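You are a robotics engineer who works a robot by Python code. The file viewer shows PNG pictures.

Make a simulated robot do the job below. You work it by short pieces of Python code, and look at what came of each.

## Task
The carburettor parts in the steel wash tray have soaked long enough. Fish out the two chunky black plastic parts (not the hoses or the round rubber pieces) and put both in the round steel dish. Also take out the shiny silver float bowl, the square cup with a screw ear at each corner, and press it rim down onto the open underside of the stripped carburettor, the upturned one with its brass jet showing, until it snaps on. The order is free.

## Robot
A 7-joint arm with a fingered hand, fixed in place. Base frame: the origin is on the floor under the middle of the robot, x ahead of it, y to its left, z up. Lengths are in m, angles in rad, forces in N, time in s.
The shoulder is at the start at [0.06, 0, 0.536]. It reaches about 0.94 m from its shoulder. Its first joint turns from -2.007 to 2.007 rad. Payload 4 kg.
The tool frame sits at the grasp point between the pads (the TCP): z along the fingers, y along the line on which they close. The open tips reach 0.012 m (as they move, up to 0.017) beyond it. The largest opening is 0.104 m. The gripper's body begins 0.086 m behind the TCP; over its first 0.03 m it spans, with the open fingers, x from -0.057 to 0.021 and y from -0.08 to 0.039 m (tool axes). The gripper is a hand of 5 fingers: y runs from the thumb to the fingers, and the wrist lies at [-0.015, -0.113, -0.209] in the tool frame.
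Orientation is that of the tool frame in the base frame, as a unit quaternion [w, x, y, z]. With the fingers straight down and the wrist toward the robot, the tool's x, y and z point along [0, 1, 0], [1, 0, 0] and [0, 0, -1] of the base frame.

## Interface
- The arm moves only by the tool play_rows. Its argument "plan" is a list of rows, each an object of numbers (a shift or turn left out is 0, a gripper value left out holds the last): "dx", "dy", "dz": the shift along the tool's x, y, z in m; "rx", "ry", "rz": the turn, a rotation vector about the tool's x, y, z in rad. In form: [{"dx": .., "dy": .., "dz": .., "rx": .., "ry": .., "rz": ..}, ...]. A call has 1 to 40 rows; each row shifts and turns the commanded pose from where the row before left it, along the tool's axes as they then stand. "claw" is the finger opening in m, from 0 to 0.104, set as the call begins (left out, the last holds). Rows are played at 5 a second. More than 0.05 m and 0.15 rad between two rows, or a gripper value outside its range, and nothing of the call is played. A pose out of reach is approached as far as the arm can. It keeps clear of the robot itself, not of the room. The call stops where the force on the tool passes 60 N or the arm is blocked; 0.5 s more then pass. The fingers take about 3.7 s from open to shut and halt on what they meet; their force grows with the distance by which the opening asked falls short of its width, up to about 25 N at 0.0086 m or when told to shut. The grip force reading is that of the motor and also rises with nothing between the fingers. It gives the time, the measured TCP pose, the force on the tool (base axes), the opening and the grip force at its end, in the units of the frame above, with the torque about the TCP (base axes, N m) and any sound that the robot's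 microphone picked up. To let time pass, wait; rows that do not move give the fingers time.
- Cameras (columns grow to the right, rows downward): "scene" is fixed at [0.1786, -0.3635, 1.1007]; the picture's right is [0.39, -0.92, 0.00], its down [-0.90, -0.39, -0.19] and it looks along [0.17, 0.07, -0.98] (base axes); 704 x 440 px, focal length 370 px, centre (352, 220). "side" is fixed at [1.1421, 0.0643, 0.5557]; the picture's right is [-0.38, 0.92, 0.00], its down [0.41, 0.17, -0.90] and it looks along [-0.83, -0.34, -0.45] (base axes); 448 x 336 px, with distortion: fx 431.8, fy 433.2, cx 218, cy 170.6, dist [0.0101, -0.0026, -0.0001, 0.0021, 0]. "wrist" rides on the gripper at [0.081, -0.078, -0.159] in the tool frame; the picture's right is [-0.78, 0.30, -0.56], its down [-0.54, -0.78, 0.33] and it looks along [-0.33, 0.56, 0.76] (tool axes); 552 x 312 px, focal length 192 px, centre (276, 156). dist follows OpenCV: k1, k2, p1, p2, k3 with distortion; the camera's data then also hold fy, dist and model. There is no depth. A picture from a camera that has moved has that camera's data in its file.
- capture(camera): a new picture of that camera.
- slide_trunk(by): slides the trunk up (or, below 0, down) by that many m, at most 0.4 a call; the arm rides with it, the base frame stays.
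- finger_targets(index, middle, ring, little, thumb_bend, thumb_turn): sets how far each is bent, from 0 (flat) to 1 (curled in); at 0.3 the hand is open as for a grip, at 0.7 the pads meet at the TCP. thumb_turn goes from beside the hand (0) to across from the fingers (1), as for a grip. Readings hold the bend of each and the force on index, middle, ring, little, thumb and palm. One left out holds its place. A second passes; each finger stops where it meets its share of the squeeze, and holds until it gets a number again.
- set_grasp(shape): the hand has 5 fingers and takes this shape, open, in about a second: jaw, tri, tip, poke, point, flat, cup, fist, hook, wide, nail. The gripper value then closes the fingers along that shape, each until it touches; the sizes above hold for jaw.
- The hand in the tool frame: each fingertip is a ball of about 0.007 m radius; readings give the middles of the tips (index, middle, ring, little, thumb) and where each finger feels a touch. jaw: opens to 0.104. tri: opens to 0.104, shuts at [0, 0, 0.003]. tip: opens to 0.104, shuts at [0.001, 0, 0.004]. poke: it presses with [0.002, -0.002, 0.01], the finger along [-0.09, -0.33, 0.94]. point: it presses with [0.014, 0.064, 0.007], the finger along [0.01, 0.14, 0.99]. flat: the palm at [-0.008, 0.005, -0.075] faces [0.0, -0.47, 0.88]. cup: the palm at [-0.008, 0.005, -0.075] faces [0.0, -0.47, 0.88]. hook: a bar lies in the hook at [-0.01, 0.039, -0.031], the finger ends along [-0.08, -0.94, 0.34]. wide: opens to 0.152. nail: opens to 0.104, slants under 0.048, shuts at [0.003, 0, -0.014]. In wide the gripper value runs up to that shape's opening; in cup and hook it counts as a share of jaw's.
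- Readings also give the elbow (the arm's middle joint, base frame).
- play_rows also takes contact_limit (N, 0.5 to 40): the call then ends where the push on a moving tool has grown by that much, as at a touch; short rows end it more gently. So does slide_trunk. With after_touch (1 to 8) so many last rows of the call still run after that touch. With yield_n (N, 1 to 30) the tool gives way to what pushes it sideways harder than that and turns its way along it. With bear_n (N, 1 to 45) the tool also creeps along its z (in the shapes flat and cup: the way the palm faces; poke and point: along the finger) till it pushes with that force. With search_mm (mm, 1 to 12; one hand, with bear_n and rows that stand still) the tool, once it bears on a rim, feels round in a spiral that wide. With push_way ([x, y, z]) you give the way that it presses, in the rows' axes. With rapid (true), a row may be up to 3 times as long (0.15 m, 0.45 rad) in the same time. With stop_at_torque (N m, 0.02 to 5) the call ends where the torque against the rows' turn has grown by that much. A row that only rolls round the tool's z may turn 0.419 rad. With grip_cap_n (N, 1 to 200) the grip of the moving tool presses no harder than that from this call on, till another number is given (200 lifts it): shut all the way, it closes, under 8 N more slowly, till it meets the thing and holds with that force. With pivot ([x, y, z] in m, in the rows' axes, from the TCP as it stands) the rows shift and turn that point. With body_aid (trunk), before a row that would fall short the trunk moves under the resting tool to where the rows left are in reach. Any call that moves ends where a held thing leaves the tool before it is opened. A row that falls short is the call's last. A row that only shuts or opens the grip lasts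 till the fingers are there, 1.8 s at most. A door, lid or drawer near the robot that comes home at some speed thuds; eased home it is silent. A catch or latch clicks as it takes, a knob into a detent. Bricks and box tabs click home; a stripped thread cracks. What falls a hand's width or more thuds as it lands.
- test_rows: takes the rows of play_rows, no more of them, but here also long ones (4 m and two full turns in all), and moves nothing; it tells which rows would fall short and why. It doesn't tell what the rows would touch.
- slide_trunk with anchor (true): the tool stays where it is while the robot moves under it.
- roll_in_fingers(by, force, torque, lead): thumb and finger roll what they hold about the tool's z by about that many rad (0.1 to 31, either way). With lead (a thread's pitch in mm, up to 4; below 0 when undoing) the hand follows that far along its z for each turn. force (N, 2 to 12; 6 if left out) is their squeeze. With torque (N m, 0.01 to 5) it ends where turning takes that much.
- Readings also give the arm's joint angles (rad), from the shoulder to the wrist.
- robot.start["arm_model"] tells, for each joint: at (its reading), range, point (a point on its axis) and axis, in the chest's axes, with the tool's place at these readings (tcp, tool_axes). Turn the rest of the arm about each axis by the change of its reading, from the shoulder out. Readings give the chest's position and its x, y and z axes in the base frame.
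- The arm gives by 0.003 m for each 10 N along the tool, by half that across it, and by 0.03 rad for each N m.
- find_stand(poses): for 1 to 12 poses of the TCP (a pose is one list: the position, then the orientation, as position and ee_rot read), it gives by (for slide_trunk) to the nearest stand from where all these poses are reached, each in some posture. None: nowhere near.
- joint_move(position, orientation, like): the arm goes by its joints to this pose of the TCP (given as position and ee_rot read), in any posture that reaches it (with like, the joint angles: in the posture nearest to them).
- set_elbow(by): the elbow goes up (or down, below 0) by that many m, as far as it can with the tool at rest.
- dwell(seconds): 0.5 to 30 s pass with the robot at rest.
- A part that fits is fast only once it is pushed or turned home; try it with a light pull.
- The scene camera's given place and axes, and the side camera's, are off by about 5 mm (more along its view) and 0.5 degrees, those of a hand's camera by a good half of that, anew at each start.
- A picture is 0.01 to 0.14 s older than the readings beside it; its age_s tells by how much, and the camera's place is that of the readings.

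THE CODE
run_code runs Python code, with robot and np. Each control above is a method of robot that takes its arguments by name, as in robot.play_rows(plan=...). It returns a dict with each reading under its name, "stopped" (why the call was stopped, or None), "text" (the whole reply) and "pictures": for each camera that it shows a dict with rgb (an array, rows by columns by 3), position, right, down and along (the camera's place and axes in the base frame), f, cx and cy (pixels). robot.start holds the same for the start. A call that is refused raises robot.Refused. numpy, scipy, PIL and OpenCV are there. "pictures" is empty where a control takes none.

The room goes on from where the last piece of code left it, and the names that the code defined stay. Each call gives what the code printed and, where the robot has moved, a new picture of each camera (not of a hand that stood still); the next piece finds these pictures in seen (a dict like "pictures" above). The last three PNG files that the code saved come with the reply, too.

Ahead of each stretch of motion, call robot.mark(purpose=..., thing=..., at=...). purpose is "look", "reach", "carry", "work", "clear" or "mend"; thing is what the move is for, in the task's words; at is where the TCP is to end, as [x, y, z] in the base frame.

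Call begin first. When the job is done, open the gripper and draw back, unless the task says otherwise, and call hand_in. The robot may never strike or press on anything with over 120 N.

Request:
begin()

```text
The code runs in /workdir/runs/start0.
time: 0.0
position: [0.4857, 0.1457, 0.2818]
ee_rot: [-0.001, 0.707, 0.707, -0.001]
contact_force: [-0.7, -1.1, -0.5]
torque: [-0.03, -0.01, 0.0]
width: 0.1037
grasp_force: 0.1
shape: jaw
bend: [0.3, 0.3, 0.3, 0.3, 0.3, 0.97]
finger forces: [0.0, 0.0, 0.0, 0.0, 0.0, 0.0]
fingertips: [[0.0059, 0.0579, 0.003], [-0.0103, 0.0591, 0.0034], [-0.0278, 0.0594, 0.0001], [-0.0435, 0.0571, -0.0197], [0.0, -0.0588, 0.0024]]
joint angles: [-0.627, 0.66, -0.264, 2.124, 0.489, -0.239, -0.045]
elbow: [0.2327, 0.1262, 0.8145]
trunk travel left (down, up): [-0.116, 0.874]
chest position: [0.0025, 0.0009, 0.5373]
chest axes: [[1.0, 0.0004, -0.0019], [-0.0004, 1.0, -0.0019], [0.0019, 0.0019, 1.0]]
at 0 s; pictures: scene, wrist, side
```

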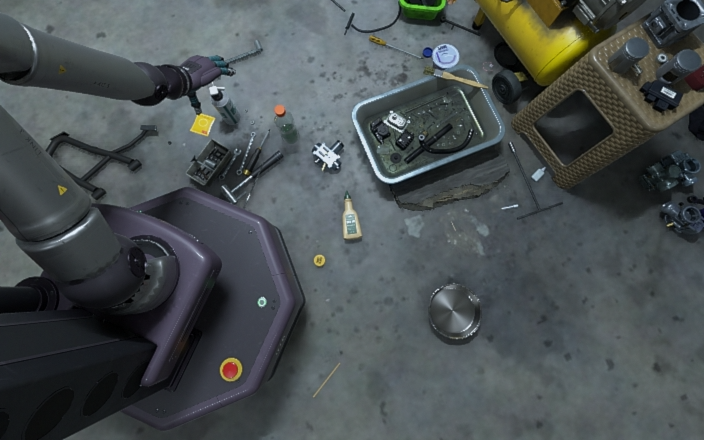

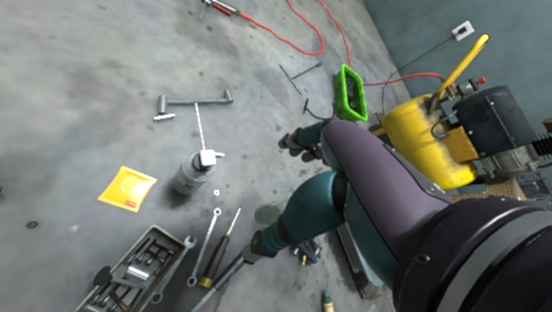

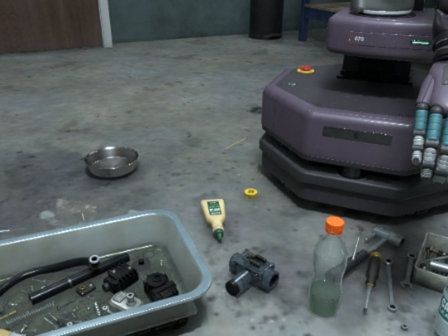

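```python
from PIL import Image
import cv2
print(robot.start.keys())
P=robot.start['pictures']
for k,v in P.items():
    print(k,{a:b for a,b in v.items() if a!='rgb'})
print(robot.start['arm_model'])
def crop(img,box,s,name):
    im=Image.fromarray(img).crop(box); im=im.resize((im.width*s,im.height*s),Image.LANCZOS); im.save(name)
crop(P['scene']['rgb'],(290,50,530,230),5,'a.png')
crop(P['side']['rgb'],(0,190,300,336),5,'b.png')
```

```text
dict_keys(['stopped', 'text', 'time', 'position', 'ee_rot', 'contact_force', 'torque', 'width', 'grasp_force', 'shape', 'bend', 'finger forces', 'fingertips', 'joint angles', 'elbow', 'trunk travel left (down, up)', 'chest position', 'chest axes', 'pictures', 'arm_model'])
scene {'position': array([ 0.1786, -0.3635,  1.1007]), 'right': array([ 0.3934, -0.9194,  0.    ]), 'down': array([-0.9028, -0.3863, -0.189 ]), 'along': array([ 0.1738,  0.0744, -0.982 ]), 'f': 370.5, 'cx': 352.0, 'cy': 220.0, 'age_s': 0.04}
wrist {'position': array([0.4073, 0.2258, 0.4401]), 'right': array([ 0.2973, -0.7753,  0.5573]), 'down': array([-0.7768, -0.5358, -0.3309]), 'along': array([ 0.5551, -0.3345, -0.7615]), 'f': 191.5, 'cx': 276.0, 'cy': 156.0, 'age_s': 0.048}
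side {'position': array([1.1421, 0.0643, 0.5557]), 'right': array([-0.3844,  0.9232,  0.    ]), 'down': array([ 0.4111,  0.1712, -0.8954]), 'along': array([-0.8266, -0.3442, -0.4454]), 'f': 431.8, 'cx': 218.0, 'cy': 170.6, 'fy': 433.2, 'dist': array([ 0.0101, -0.0026, -0.0001,  0.0021,  0.    ]), 'model': 'radial', 'age_s': 0.036}
{'at': [-0.6264, 0.65921, -0.26424, 2.12389, 0.48817, -0.23981, -0.04555], 'range': [[-1.95477, 1.95477], [-0.31416, 2.70526], [-2.56563, 2.56563], [0.03491, 2.6529], [-2.86234, 2.86234], [-2.00713, 2.00713], [-3.00197, 3.00197]], 'point': [[0.0592, -0.0008, -0.0999], [0.059, -0.001, 0.0001], [0.1109, 0.0365, 0.0833], [0.2322, 0.1241, 0.2774], [0.2767, 0.1257, 0.1746], [0.3712, 0.1289, -0.0438], [0.4135, 0.1291, -0.0996]], 'axis': [[0.0019, 0.0019, -1.0], [-0.5862, 0.8102, 0.0004], [0.4947, 0.3575, 0.7921], [-0.3982, 0.9034, -0.159], [0.3974, 0.0137, -0.9175], [0.036, 0.9989, 0.0304], [0.6038, 0.0026, -0.7971]], 'slides': [False, False, False, False, False, False, False], 'tcp': [0.4852, 0.1446, -0.2527], 'tool_axes': [[-0.0004, 1.0, 0.0029], [1.0, 0.0004, 0.0025], [0.0025, 0.0029, -1.0]]}
at 0 s; pictures: a.png, b.png
```

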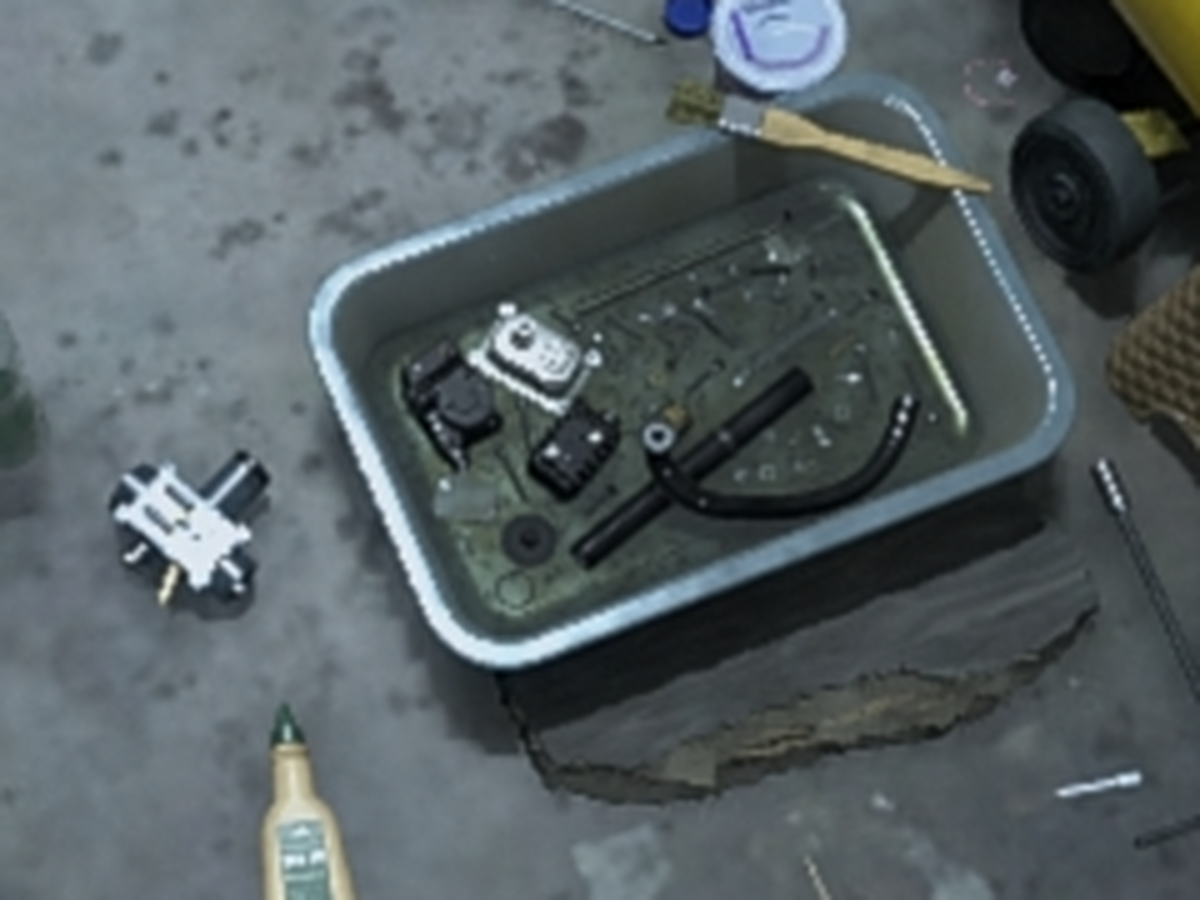

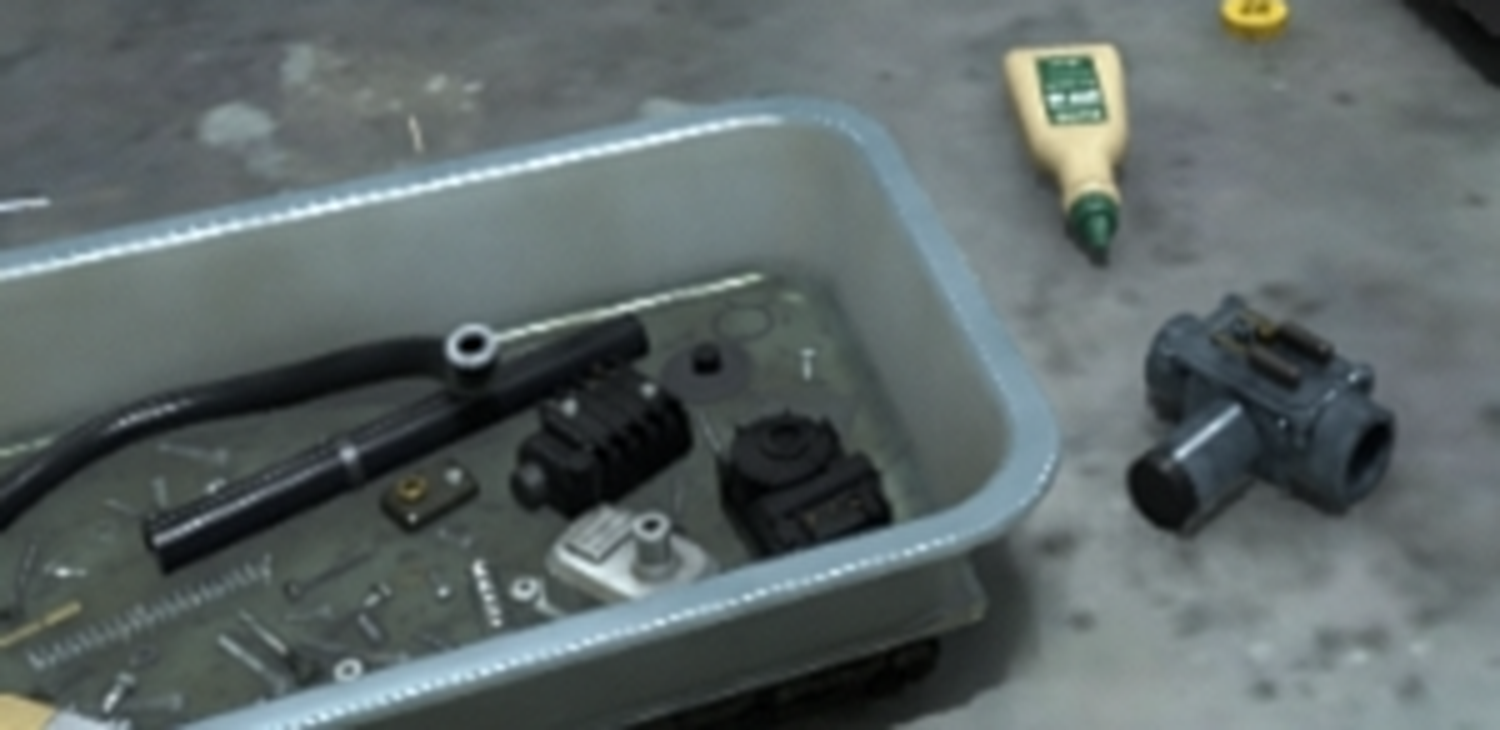

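```python
def avg(cam,n=8):
    ims=[];
    for i in range(n):
        r=robot.capture(camera=cam); p=r['pictures'][cam]; ims.append(p['rgb'].astype(float))
    p=dict(p); p['rgb']=np.clip(np.mean(ims,0),0,255).astype(np.uint8); p['f64']=np.mean(ims,0); return p
S=avg('scene'); D=avg('side')
def zoom(p,box,s,name,gamma=1.0,grid=10,pts=None):
    img=p['rgb']
    img=(255*(img/255.)**gamma).astype(np.uint8)
    sub=img[box[1]:box[3],box[0]:box[2]]
    im=cv2.resize(sub,None,fx=s,fy=s,interpolation=cv2.INTER_CUBIC)
    im=np.ascontiguousarray(im)
    # continuous coords: pixel i spans [i,i+1)
    for x in range((box[0]//grid+1)*grid,box[2],grid):
        X=int((x-box[0])*s); cv2.line(im,(X,0),(X,8),(255,255,0),1); cv2.putText(im,str(x),(X-12,20),0,0.4,(255,255,0),1)
    for y in range((box[1]//grid+1)*grid,box[3],grid):
        Y=int((y-box[1])*s); cv2.line(im,(0,Y),(8,Y),(255,255,0),1); cv2.putText(im,str(y),(10,Y+4),0,0.4,(255,255,0),1)
    if pts is not None:
        for q in pts:
            cv2.circle(im,(int((q[0]-box[0])*s),int((q[1]-box[1])*s)),3,(255,0,0),-1)
    Image.fromarray(im).save(name)
zoom(S,(360,100,430,160),16,'a.png',0.7)
zoom(D,(90,255,190,320),12,'b.png',0.7)
print(np.abs(S['rgb'].astype(float)-P['scene']['rgb']).mean())
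```

```text
0.7005541924931129
at 0 s; pictures: a.png, b.png
```

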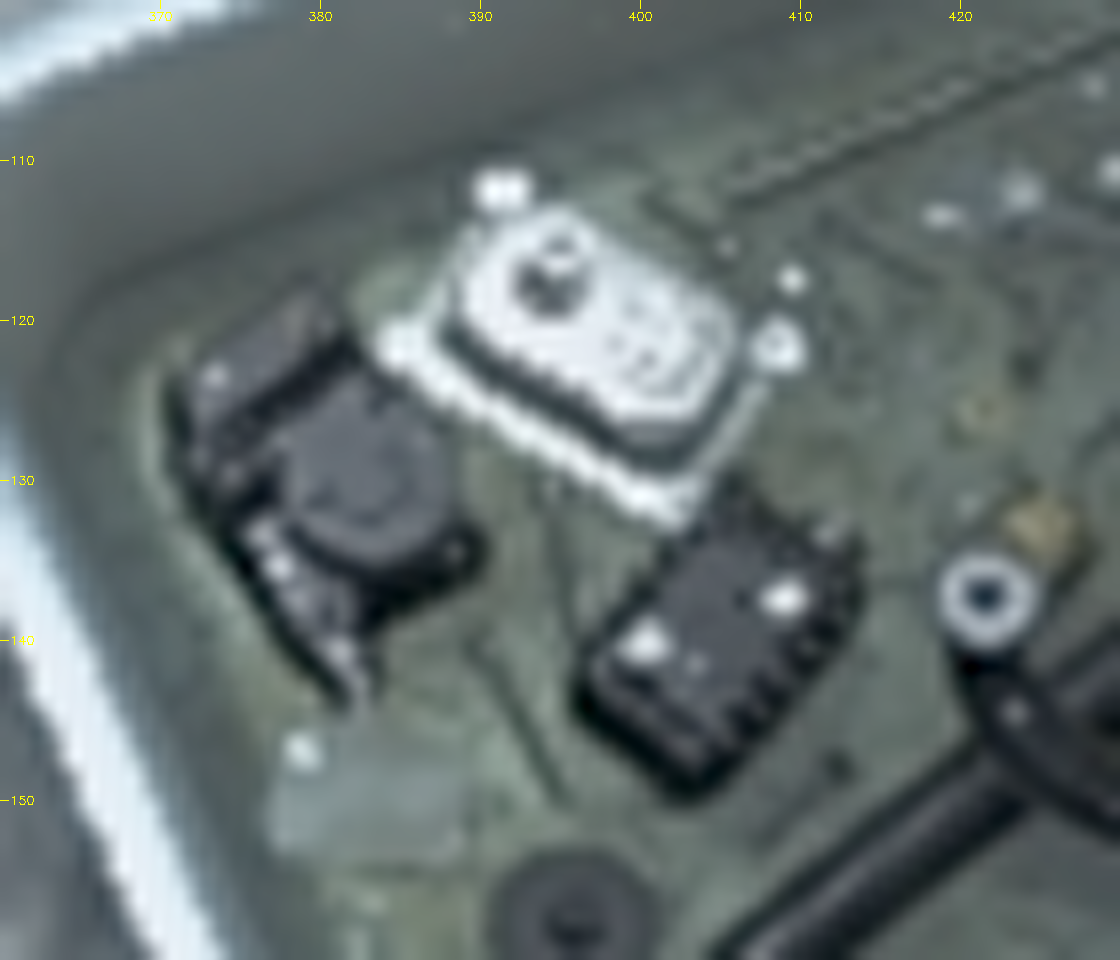

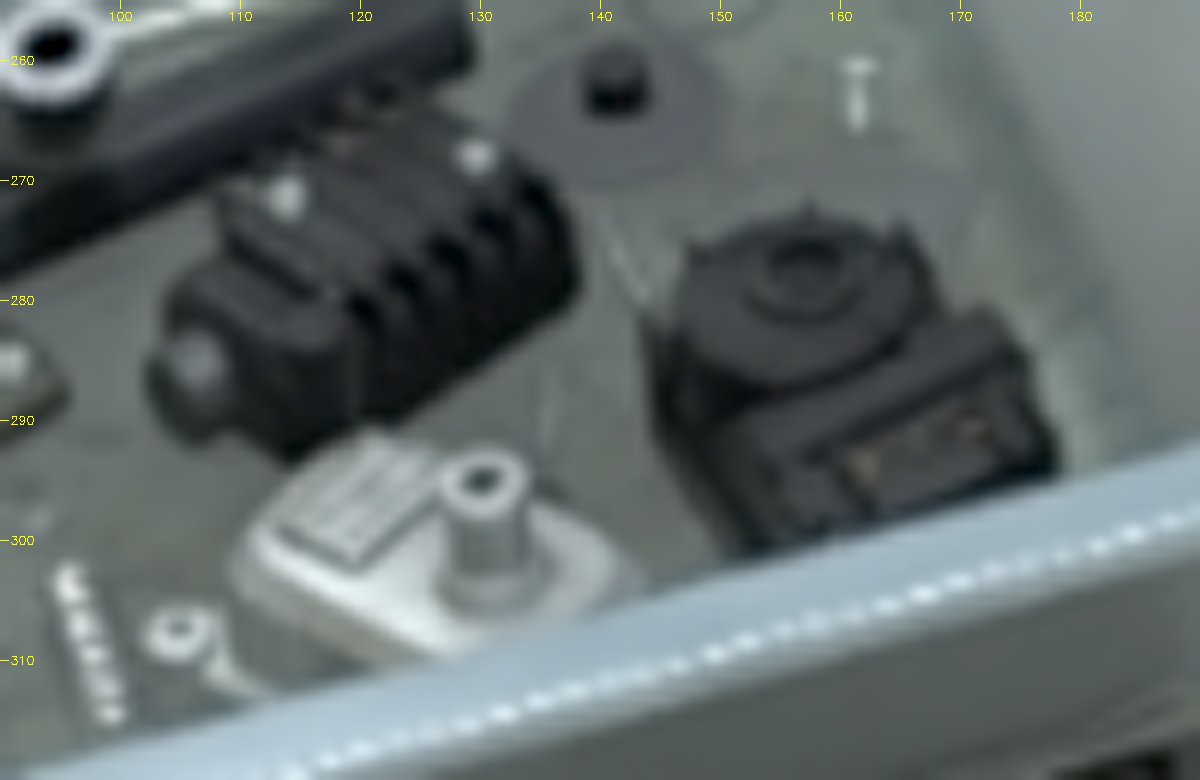

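```python
zoom(S,(305,133,350,178),22,'a.png',0.8,5)
zoom(D,(220,242,285,302),16,'b.png',0.7,5)
def ray(p,u,v):
    x=(u-p['cx'])/p['f']; y=(v-p['cy'])/p.get('fy',p['f'])
    if 'dist' in p:
        q=cv2.undistortPoints(np.array([[[x,y]]],float),np.eye(3),np.array(p['dist']))[0,0]; x,y=q
    d=p['along']+x*p['right']+y*p['down']; return np.array(p['position']),d/np.linalg.norm(d)
def proj(p,X):
    X=np.atleast_2d(np.array(X,float))-p['position']
    z=X@p['along']; x=X@p['right']/z; y=X@p['down']/z
    if 'dist' in p:
        k1,k2,p1,p2,k3=p['dist']; r2=x*x+y*y; k=1+k1*r2+k2*r2**2+k3*r2**3
        x,y=x*k+2*p1*x*y+p2*(r2+2*x*x), y*k+p1*(r2+2*y*y)+2*p2*x*y
    return np.stack([p['cx']+p['f']*x,p['cy']+p.get('fy',p['f'])*y],1)
def tri(obs):
    A=np.zeros((3,3));b=np.zeros(3);R=[]
    for p,u,v in obs:
        o,d=ray(p,u,v);M=np.eye(3)-np.outer(d,d);A+=M;b+=M@o;R.append((o,M))
    X=np.linalg.solve(A,b); return X,[round(float(np.linalg.norm(M@(X-o))),4) for o,M in R]
def onz(p,u,v,z):
    o,d=ray(p,u,v); return o+d*(z-o[2])/d[2]
np.set_printoptions(precision=4,suppress=True)
pairs={'ring':((421.6,137.2),(94.3,258.7)),'screwA':((409,137.4),(113.8,271.4)),'screwB':((400.3,140.2),(129.7,267.9)),'spigot':((395.1,115.5),(130.2,295)),'ear':((408.6,121.6),(104.9,307.4)),'diaph':((395.8,157.3),(141.3,260.5)),'Bround':((383,130.3),(157,277)),'yellowcap':((320,260.5),(251,191.5)),'orangecap':((280,109.5),(335,220.5)),'dish':((455,311),(111.5,157))}
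for k,(a,b) in pairs.items(): print(k,*tri([(S,*a),(D,*b)]))
```

```text
ring [ 0.6642 -0.3737  0.0809] [0.0034, 0.0034]
screwA [ 0.659  -0.3394  0.0597] [0.0035, 0.0035]
screwB [ 0.6405 -0.3187  0.0599] [0.0036, 0.0036]
spigot [ 0.7045 -0.2754  0.0668] [0.0036, 0.0036]
ear [ 0.7177 -0.3189  0.0361] [0.0034, 0.0034]
diaph [ 0.5933 -0.3256  0.0399] [0.0036, 0.0036]
Bround [ 0.6474 -0.2593  0.0641] [0.004, 0.004]
yellowcap [ 0.2206 -0.2358  0.0151] [0.0073, 0.0073]
orangecap [0.5421 0.0081 0.1809] [0.0055, 0.0055]
dish [ 0.239  -0.6416  0.0495] [0.0046, 0.0046]
at 0 s; pictures: a.png, b.png
```

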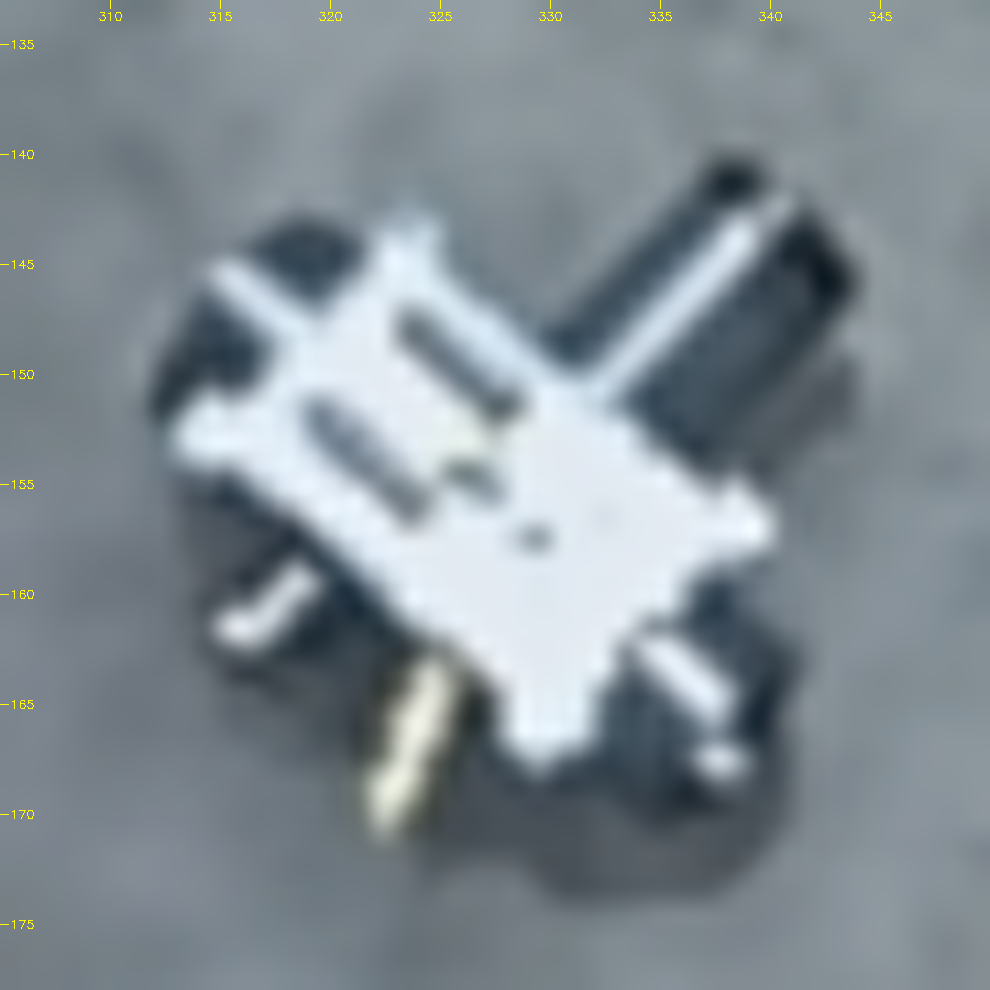

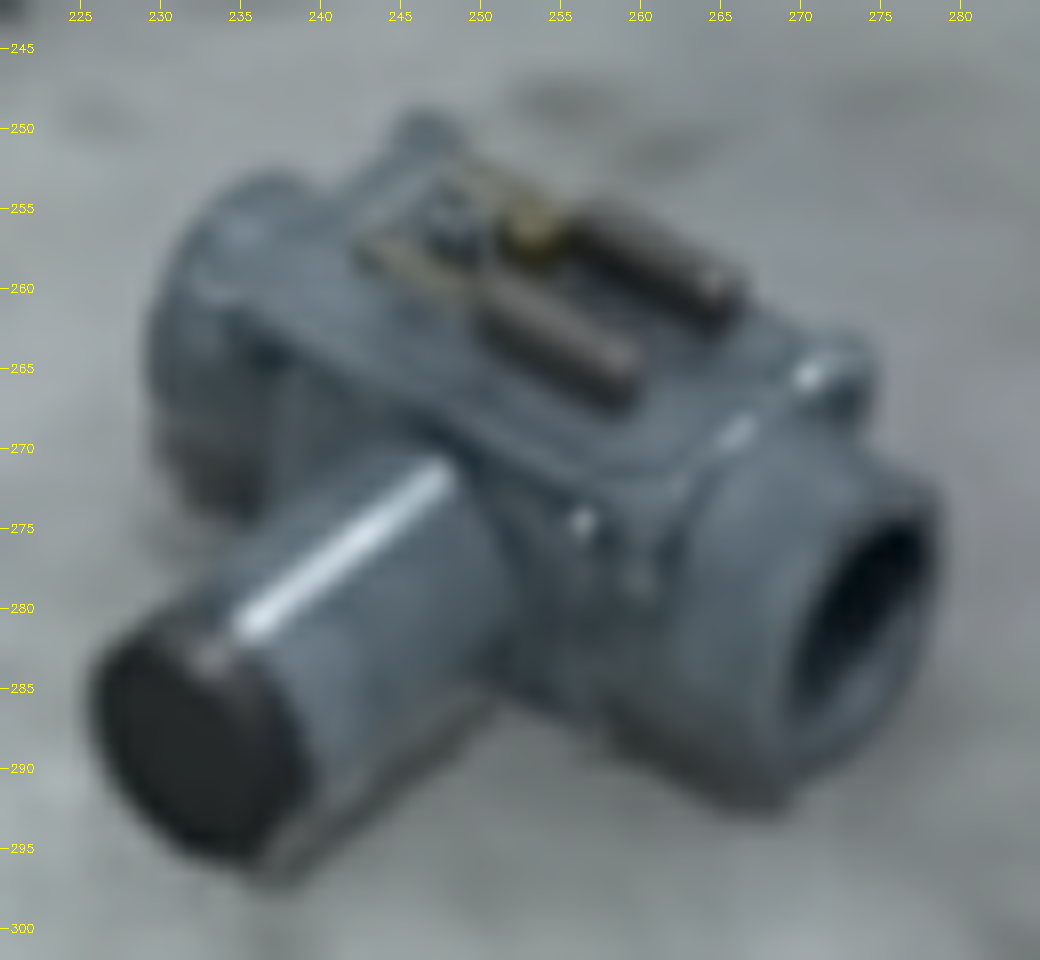

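```python
from scipy.spatial.transform import Rotation as Rot
def Rq(q): return Rot.from_quat([q[1],q[2],q[3],q[0]]).as_matrix()
def qR(R):
    q=Rot.from_matrix(R).as_quat(); return [float(q[3]),float(q[0]),float(q[1]),float(q[2])]
def tips(r): return np.array(r['position'])+np.array(r['fingertips'])@Rq(r['ee_rot']).T
r0=robot.start
T=tips(r0); print(T)
zoom(S,(170,45,250,125),12,'a.png',0.7,10,proj(S,T))
zoom(D,(395,120,448,195),12,'b.png',0.7,10,proj(D,T))
W0=avg('wrist')
zoom(W0,(200,100,400,312),5,'c.png',0.7,10,proj(W0,T))
ce={'c1':((323.3,144),(258.5,274)),'c2':((314.3,152.6),(272,265)),'c3':((329.7,166.2),(246.5,250.5)),'c4':((338.7,156.8),(232.8,259))}
for k,(a,b) in ce.items(): print(k,*tri([(S,*a),(D,*b)]),onz(S,*a,0.045))
for a in [(391.3,111.9),(385.2,121.7),(402,131.5),(408.6,121.6)]: print(onz(S,*a,0.036))
```

```text
[[0.5436 0.1516 0.2786]
 [0.5448 0.1354 0.2782]
 [0.5451 0.1179 0.2815]
 [0.5429 0.1022 0.3013]
 [0.4269 0.1457 0.2796]]
c1 [ 0.5466 -0.1079  0.0412] [0.0031, 0.0031] [ 0.5463 -0.1118  0.045 ]
c2 [ 0.5112 -0.0934  0.0397] [0.0035, 0.0035] [ 0.5106 -0.0981  0.045 ]
c3 [ 0.4893 -0.1526  0.0405] [0.0048, 0.0048] [ 0.4896 -0.158   0.045 ]
c4 [ 0.5265 -0.1665  0.0427] [0.0043, 0.0043] [ 0.5273 -0.1709  0.045 ]
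[ 0.7288 -0.2606  0.036 ]
[ 0.6911 -0.2555  0.036 ]
[ 0.6815 -0.3151  0.036 ]
[ 0.7198 -0.3217  0.036 ]
at 0 s; pictures: a.png, b.png, c.png
```

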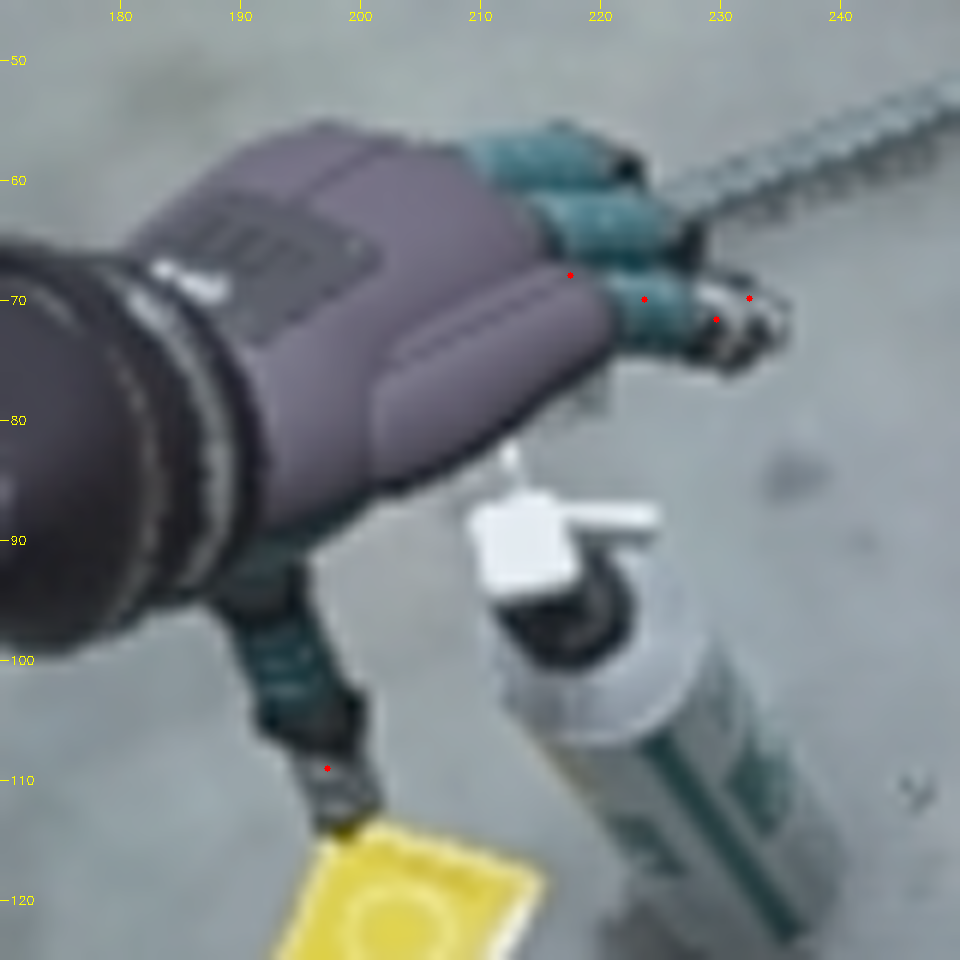

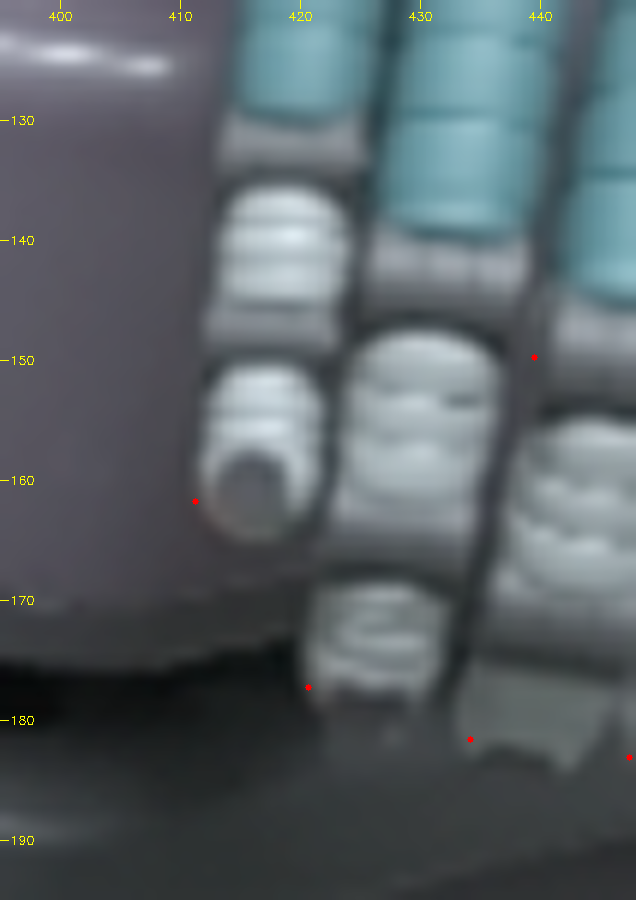

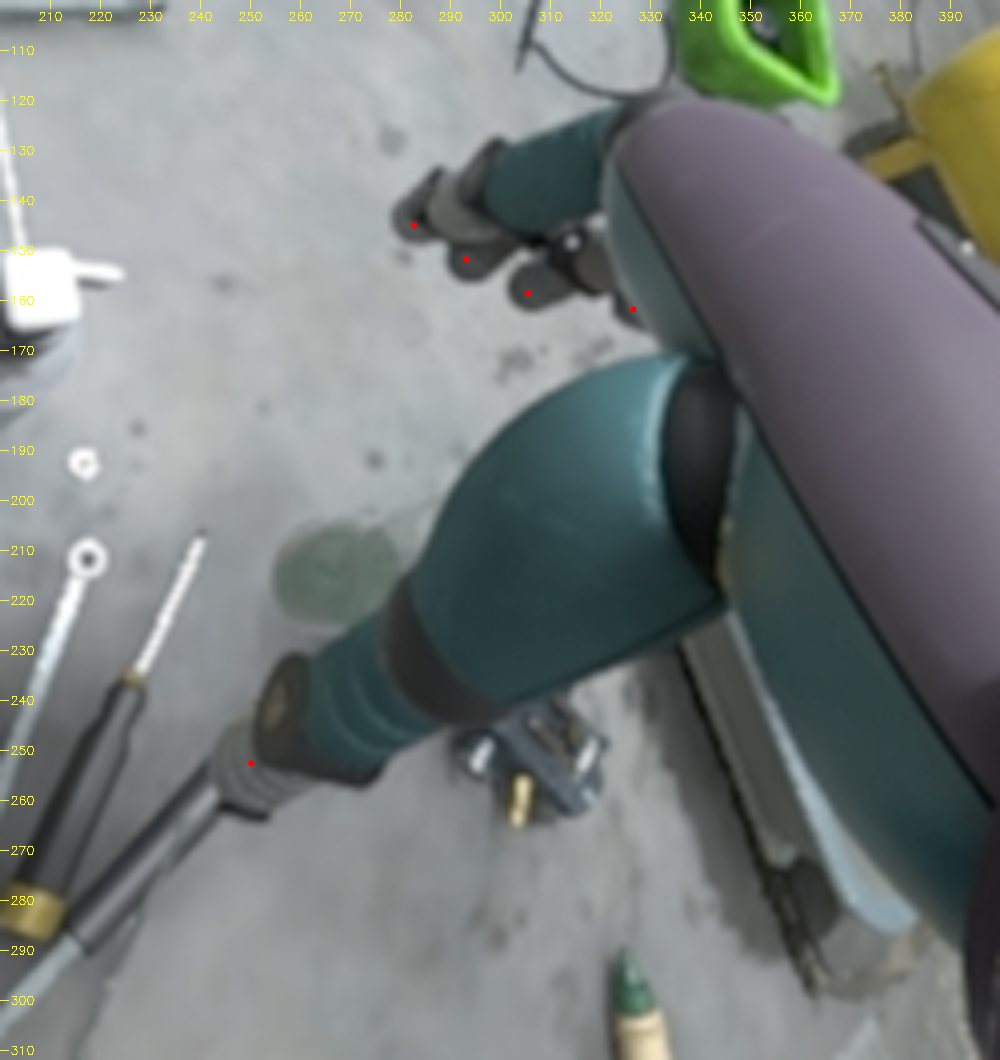

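```python
def ortho(p,xr,yr,z,res,name=None,gamma=0.7,grid=0.02,pts=None):
    # picture up = +x, left = +y
    xs=np.arange(xr[1],xr[0],-res); ys=np.arange(yr[1],yr[0],-res)
    X,Y=np.meshgrid(xs,ys,indexing='ij')
    uv=proj(p,np.stack([X.ravel(),Y.ravel(),np.full(X.size,z)],1))-0.5
    im=cv2.remap(p['rgb'],uv[:,0].reshape(X.shape).astype(np.float32),uv[:,1].reshape(X.shape).astype(np.float32),cv2.INTER_CUBIC)
    im=np.ascontiguousarray((255*(im/255.)**gamma).astype(np.uint8))
    ov=im.copy()
    for x in np.arange(np.ceil(xr[0]/grid)*grid,xr[1],grid):
        r=int(round((xr[1]-x)/res)); cv2.line(ov,(0,r),(im.shape[1],r),(255,255,0),1)
    for y in np.arange(np.ceil(yr[0]/grid)*grid,yr[1],grid):
        c=int(round((yr[1]-y)/res)); cv2.line(ov,(c,0),(c,im.shape[0]),(255,255,0),1)
    im=cv2.addWeighted(im,0.8,ov,0.2,0)
    for x in np.arange(np.ceil(xr[0]/grid)*grid,xr[1],grid):
        r=int(round((xr[1]-x)/res)); cv2.putText(im,'%.2f'%x,(2,r-2),0,0.4,(255,255,0),1)
    for y in np.arange(np.ceil(yr[0]/grid)*grid,yr[1],grid):
        c=int(round((yr[1]-y)/res)); cv2.putText(im,'%.2f'%y,(c-18,12),0,0.4,(255,255,0),1)
    if pts is not None:
        for q in pts:
            cv2.circle(im,(int(round((yr[1]-q[1])/res)),int(round((xr[1]-q[0])/res))),max(2,int((q[3] if len(q)>3 else 0)/res)),(255,0,0),1)
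    if name: Image.fromarray(im).save(name)
    return im
ortho(S,(0.52,0.82),(-0.45,-0.15),0.06,0.0003,'a.png')
# rim height: compare
D2=dict(D); D2['cx']=D['cx']+4
a=[np.hstack([ortho(c,(0.5,0.85),(-0.45,-0.15),z,0.001,grid=0.05) for z in (0.10,0.115,0.13)]) for c in (S,D2)]
Image.fromarray(np.vstack(a)).save('b.png')
a=[np.hstack([ortho(c,(0.13,0.35),(-0.76,-0.54),z,0.0006,grid=0.05) for z in (0.03,0.04,0.05)]) for c in (S,D2)]
Image.fromarray(np.vstack(a)).save('c.png')
```

```text
at 0 s; pictures: a.png, b.png, c.png
```

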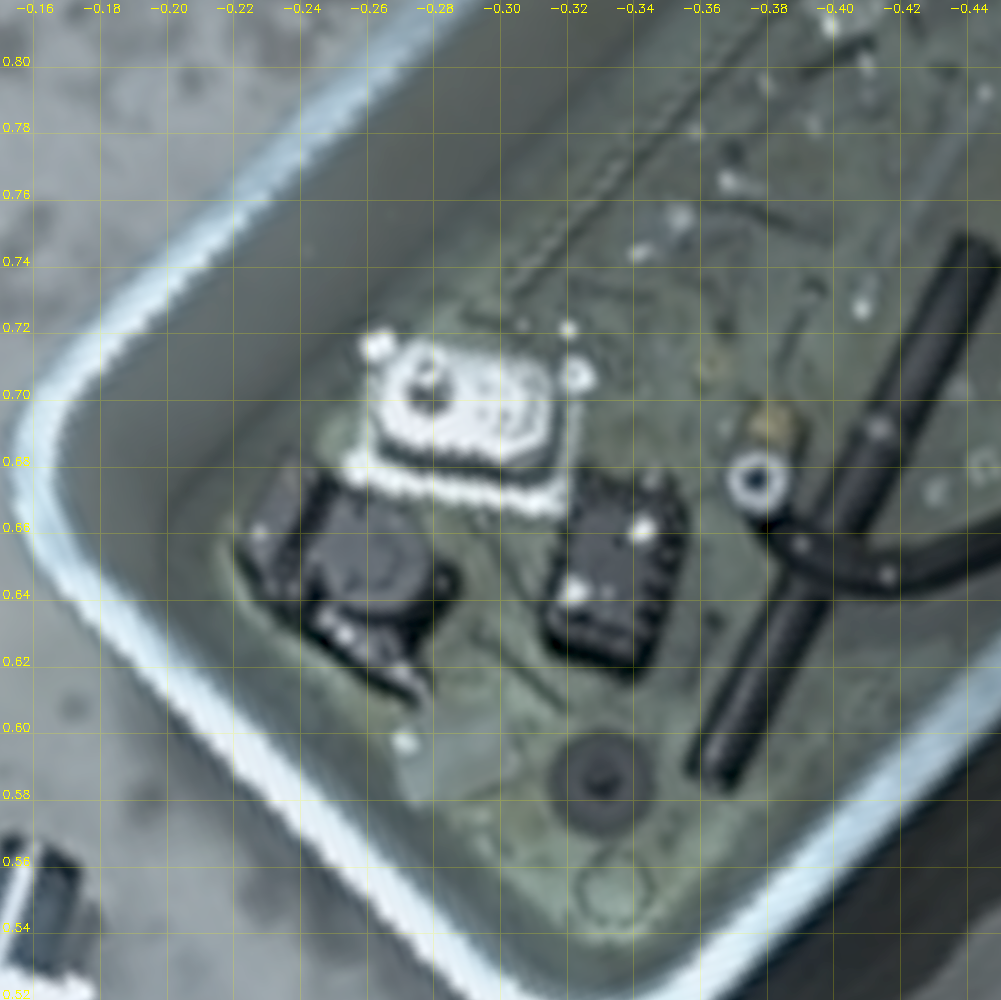

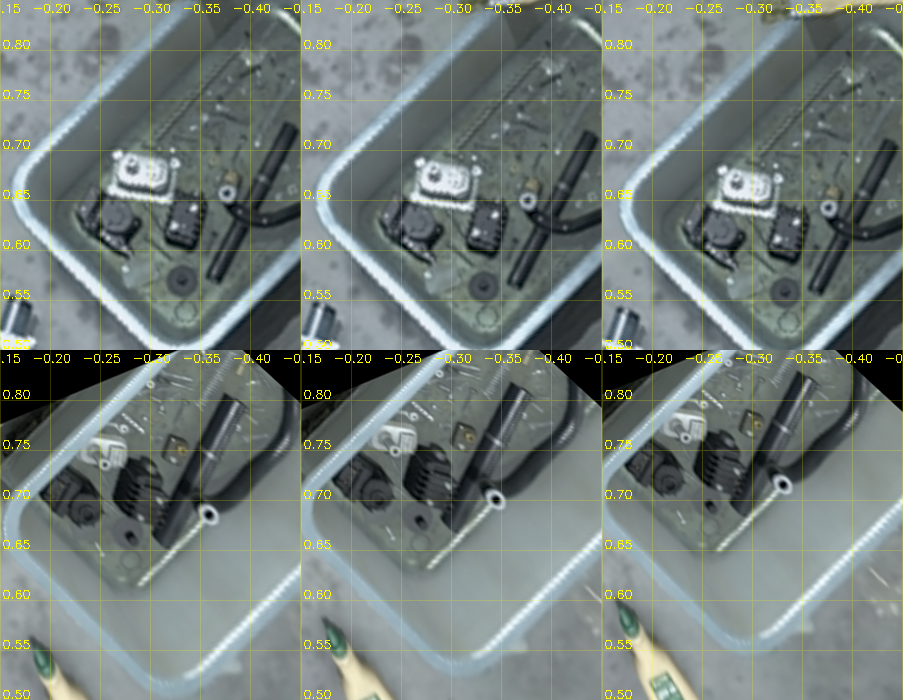

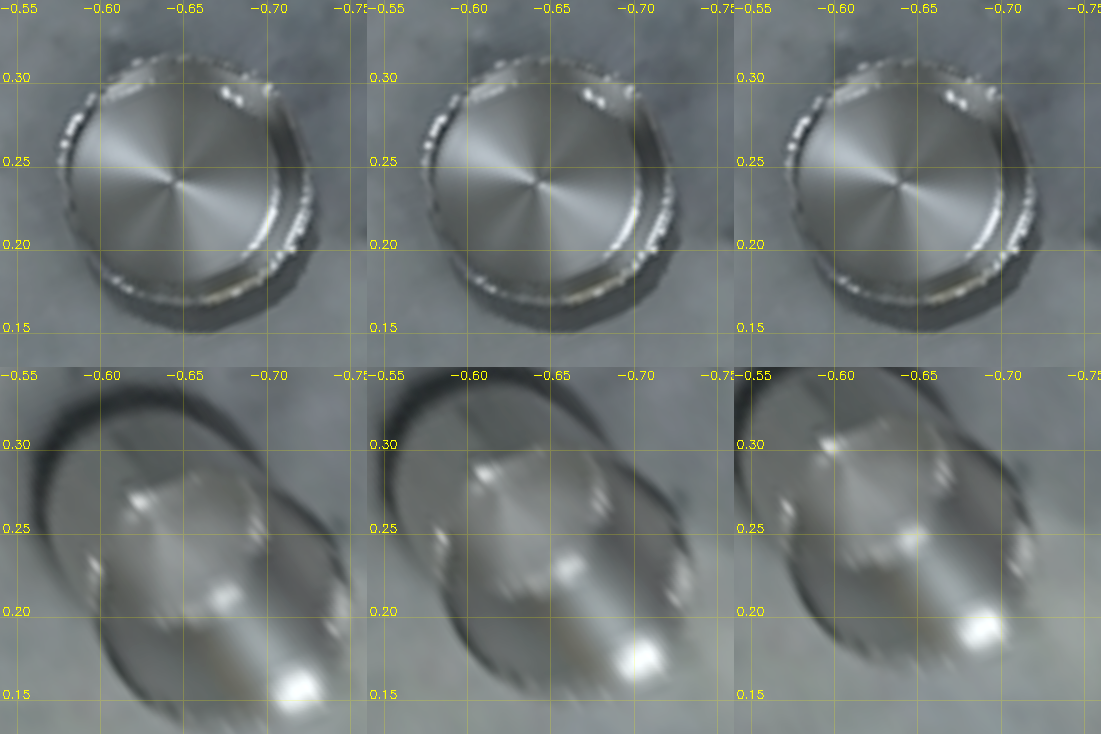

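```python
from scipy.spatial.transform import Slerp
from scipy.interpolate import CubicSpline, PchipInterpolator
R0=np.array([[0,1,0],[1,0,0],[0,0,-1.]]).T
def Ryaw(deg,tx=0,ty=0): return Rot.from_euler('z',deg,degrees=True).as_matrix()@R0@Rot.from_rotvec(np.radians([tx,ty,0])).as_matrix()
last=robot.start
def cur(): return np.array(last['position'],float),Rq(last['ee_rot'])
def rows_from(poses,p=None,R=None):
    if p is None: p,R=cur()
    rows=[]
    for q,Q in poses:
        d=R.T@(q-p); w=Rot.from_matrix(R.T@Q).as_rotvec()
        rows.append(dict(dx=float(d[0]),dy=float(d[1]),dz=float(d[2]),rx=float(w[0]),ry=float(w[1]),rz=float(w[2]))); p,R=q,Q
    return rows
def path(wps,R1,p=None,R=None,v=0.04,w=0.12,blend=0.04,rot=(0,1),nmin=2):
    # polyline with rounded corners, eased speed; rotation over the share rot of the way
    if p is None: p,R=cur()
    W=[np.array(p,float)]+[np.array(a,float) for a in wps]; pts=[W[0]]
    for i in range(1,len(W)-1):
        a,b,c=W[i-1],W[i],W[i+1]; la=np.linalg.norm(b-a); lc=np.linalg.norm(c-b)
        s=b+(a-b)/la*min(blend,la/2); e=b+(c-b)/lc*min(blend,lc/2)
        for t in np.linspace(0,1,15): pts.append((1-t)**2*s+2*t*(1-t)*b+t*t*e)
    pts.append(W[-1]); pts=np.array(pts); L=np.r_[0,np.cumsum(np.linalg.norm(np.diff(pts,axis=0),axis=1)+1e-9)]
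    rv=Rot.from_matrix(R.T@R1).as_rotvec(); ang=np.linalg.norm(rv)
    n0=max(L[-1]/v,ang/w/(rot[1]-rot[0])); n=max(nmin,int(np.ceil(n0+2)))
    k=np.arange(n); sp=np.minimum(1,np.minimum(k+1,n-k)/3.); s=np.cumsum(sp)/sp.sum()
    out=[]
    for u in s:
        q=np.array([np.interp(u*L[-1],L,pts[:,j]) for j in range(3)]); f=np.clip((u-rot[0])/(rot[1]-rot[0]),0,1)
        out.append((q,R@Rot.from_rotvec(rv*f).as_matrix()))
    return out
def show(r,keys=('time','stopped','position','contact_force','torque','width','grasp_force','finger forces')):
    R=Rq(r['ee_rot']); print({k:r.get(k) for k in keys},'yaw %.1f'%np.degrees(np.arctan2(R[1,1],R[0,1])),'z',R[:,2])
def play(poses,**kw):
    global last
    last=robot.play_rows(plan=rows_from(poses),**kw); show(last); return last
print(robot.find_stand(poses=[[0.65,-0.333,0.05]+qR(Ryaw(-108)),[0.65,-0.333,0.17]+qR(Ryaw(-108)),[0.242,-0.652,0.02]+qR(Ryaw(-90)),[0.705,-0.288,0.05]+qR(Ryaw(-9)),[0.518,-0.134,0.06]+qR(Ryaw(-19)),[0.65,-0.252,0.05]+qR(Ryaw(-35))]))
pp=path([(0.65,-0.333,0.27)],Ryaw(-108))
print(len(pp)); print(robot.test_rows(plan=rows_from(pp+[(np.array([0.65,-0.333,0.15]),Ryaw(-108))]))['text'])
ortho(S,(0.55,0.82),(-0.42,-0.15),0.031,0.0003,'a.png')
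ortho(S,(0.55,0.82),(-0.42,-0.15),0.095,0.0003,'b.png')
```

```text
{'stopped': None, 'text': 'by: None', 'by': None, 'pictures': {}}
18
every row is in reach
fingertips at the last pose, as now bent (base frame): [[0.639, -0.391, 0.148], [0.622, -0.386, 0.147], [0.606, -0.381, 0.151], [0.592, -0.374, 0.17], [0.669, -0.277, 0.149]]
at 0 s; pictures: scene, wrist, side, a.png, b.png
```

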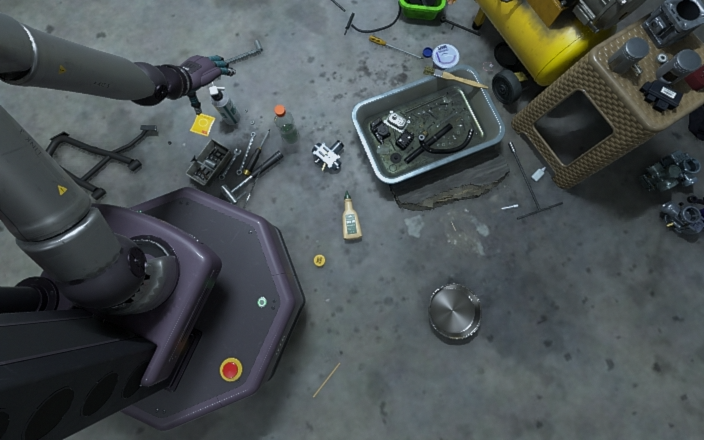

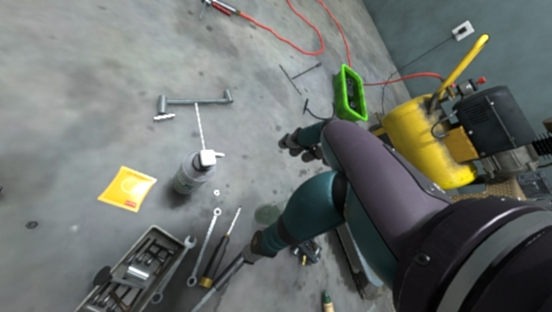

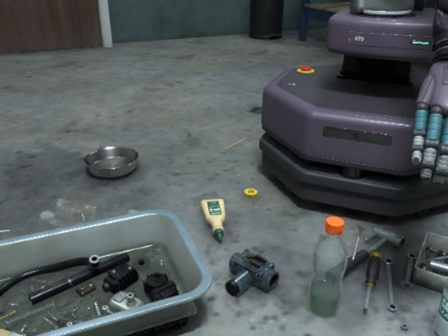

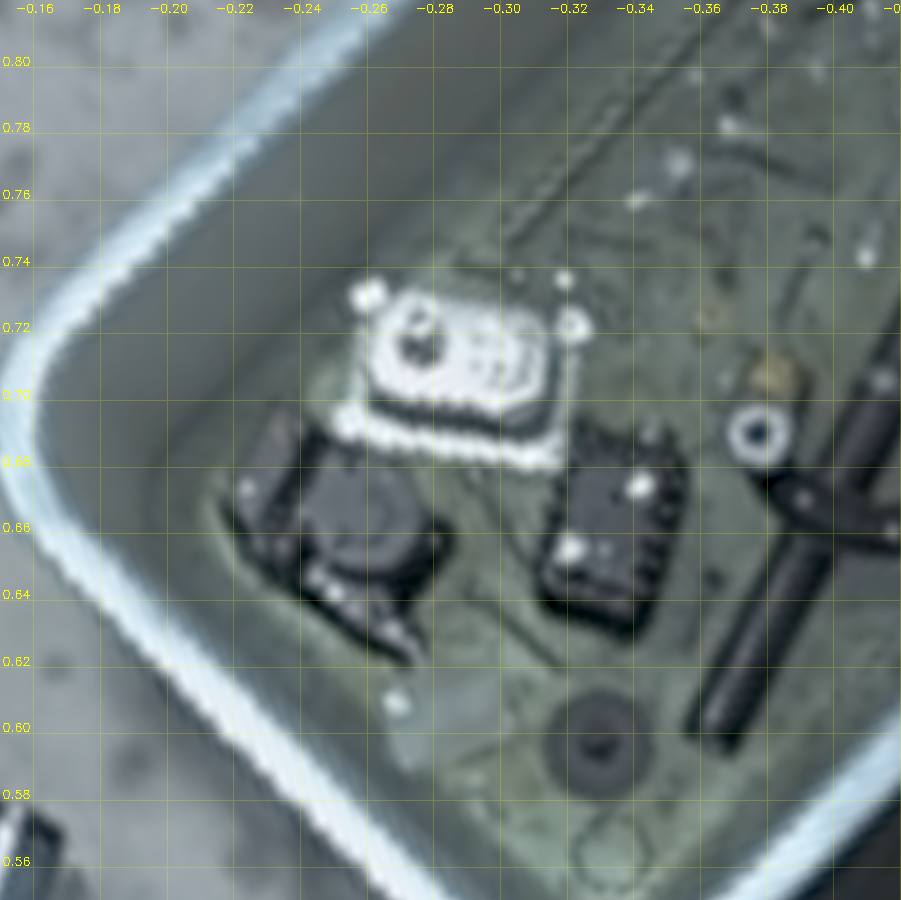

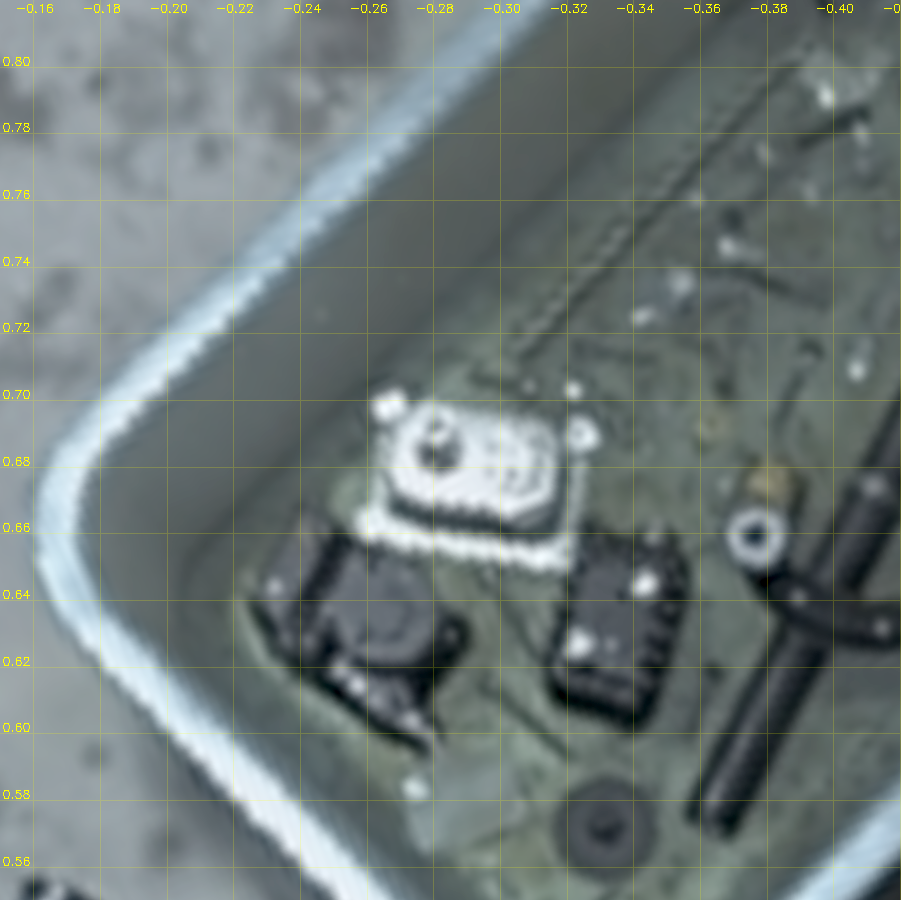

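```python
def fs(p,yaw,tx=0,ty=0): return robot.find_stand(poses=[list(map(float,p))+qR(Ryaw(yaw,tx,ty))])['by']
for n,p,ys in [('A',(0.652,-0.333,0.05),(-108,-100,-90,-18,72)),('dish',(0.242,-0.652,0.02),(-108,-90,-70,-35)),('bowl',(0.705,-0.288,0.05),(-9,)),('carb',(0.518,-0.134,0.06),(-19,)),('B',(0.655,-0.252,0.05),(-35,-125))]:
    for y in ys: print(n,y,fs(p,y))
for ty in (5,10,15): print(ty,Ryaw(-108,0,ty)[:,2],fs((0.652,-0.333,0.05),-108,0,ty))
for ty in (0,5,10):
  print(robot.test_rows(plan=rows_from(pp+[(np.array([0.652,-0.333,0.05]),Ryaw(-108,0,ty))]))['text'])
```

```text
A -108 None
A -100 -0.1
A -90 -0.1
A -18 -0.1
A 72 None
dish -108 -0.1
dish -90 -0.1
dish -70 -0.1
dish -35 -0.1
bowl -9 -0.1
carb -19 0.0
B -35 -0.1
B -125 None
5 [ 0.0829 -0.0269 -0.9962] -0.1
10 [ 0.1651 -0.0537 -0.9848] -0.1
15 [ 0.2462 -0.08   -0.9659] -0.1
would fall short: row 19 (row 19: joint 4 at its end (1 is at the shoulder); short by 0.016 m and 0.0 rad; the last pose is in reach with the trunk moved by -0.05 m; with body_aid the robot looks for a place from which the rows are in reach)
fingertips at the last pose, as now bent (base frame): [[0.641, -0.391, 0.048], [0.624, -0.386, 0.047], [0.608, -0.381, 0.051], [0.594, -0.374, 0.07], [0.671, -0.277, 0.049]]
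every row is in reach
fingertips at the last pose, as now bent (base frame): [[0.641, -0.391, 0.048], [0.625, -0.386, 0.046], [0.608, -0.381, 0.048], [0.593, -0.374, 0.066], [0.671, -0.277, 0.049]]
every row is in reach
fingertips at the last pose, as now bent (base frame): [[0.641, -0.391, 0.049], [0.625, -0.387, 0.045], [0.609, -0.381, 0.046], [0.592, -0.374, 0.062], [0.672, -0.278, 0.049]]
at 0 s; pictures: scene, wrist, side
```

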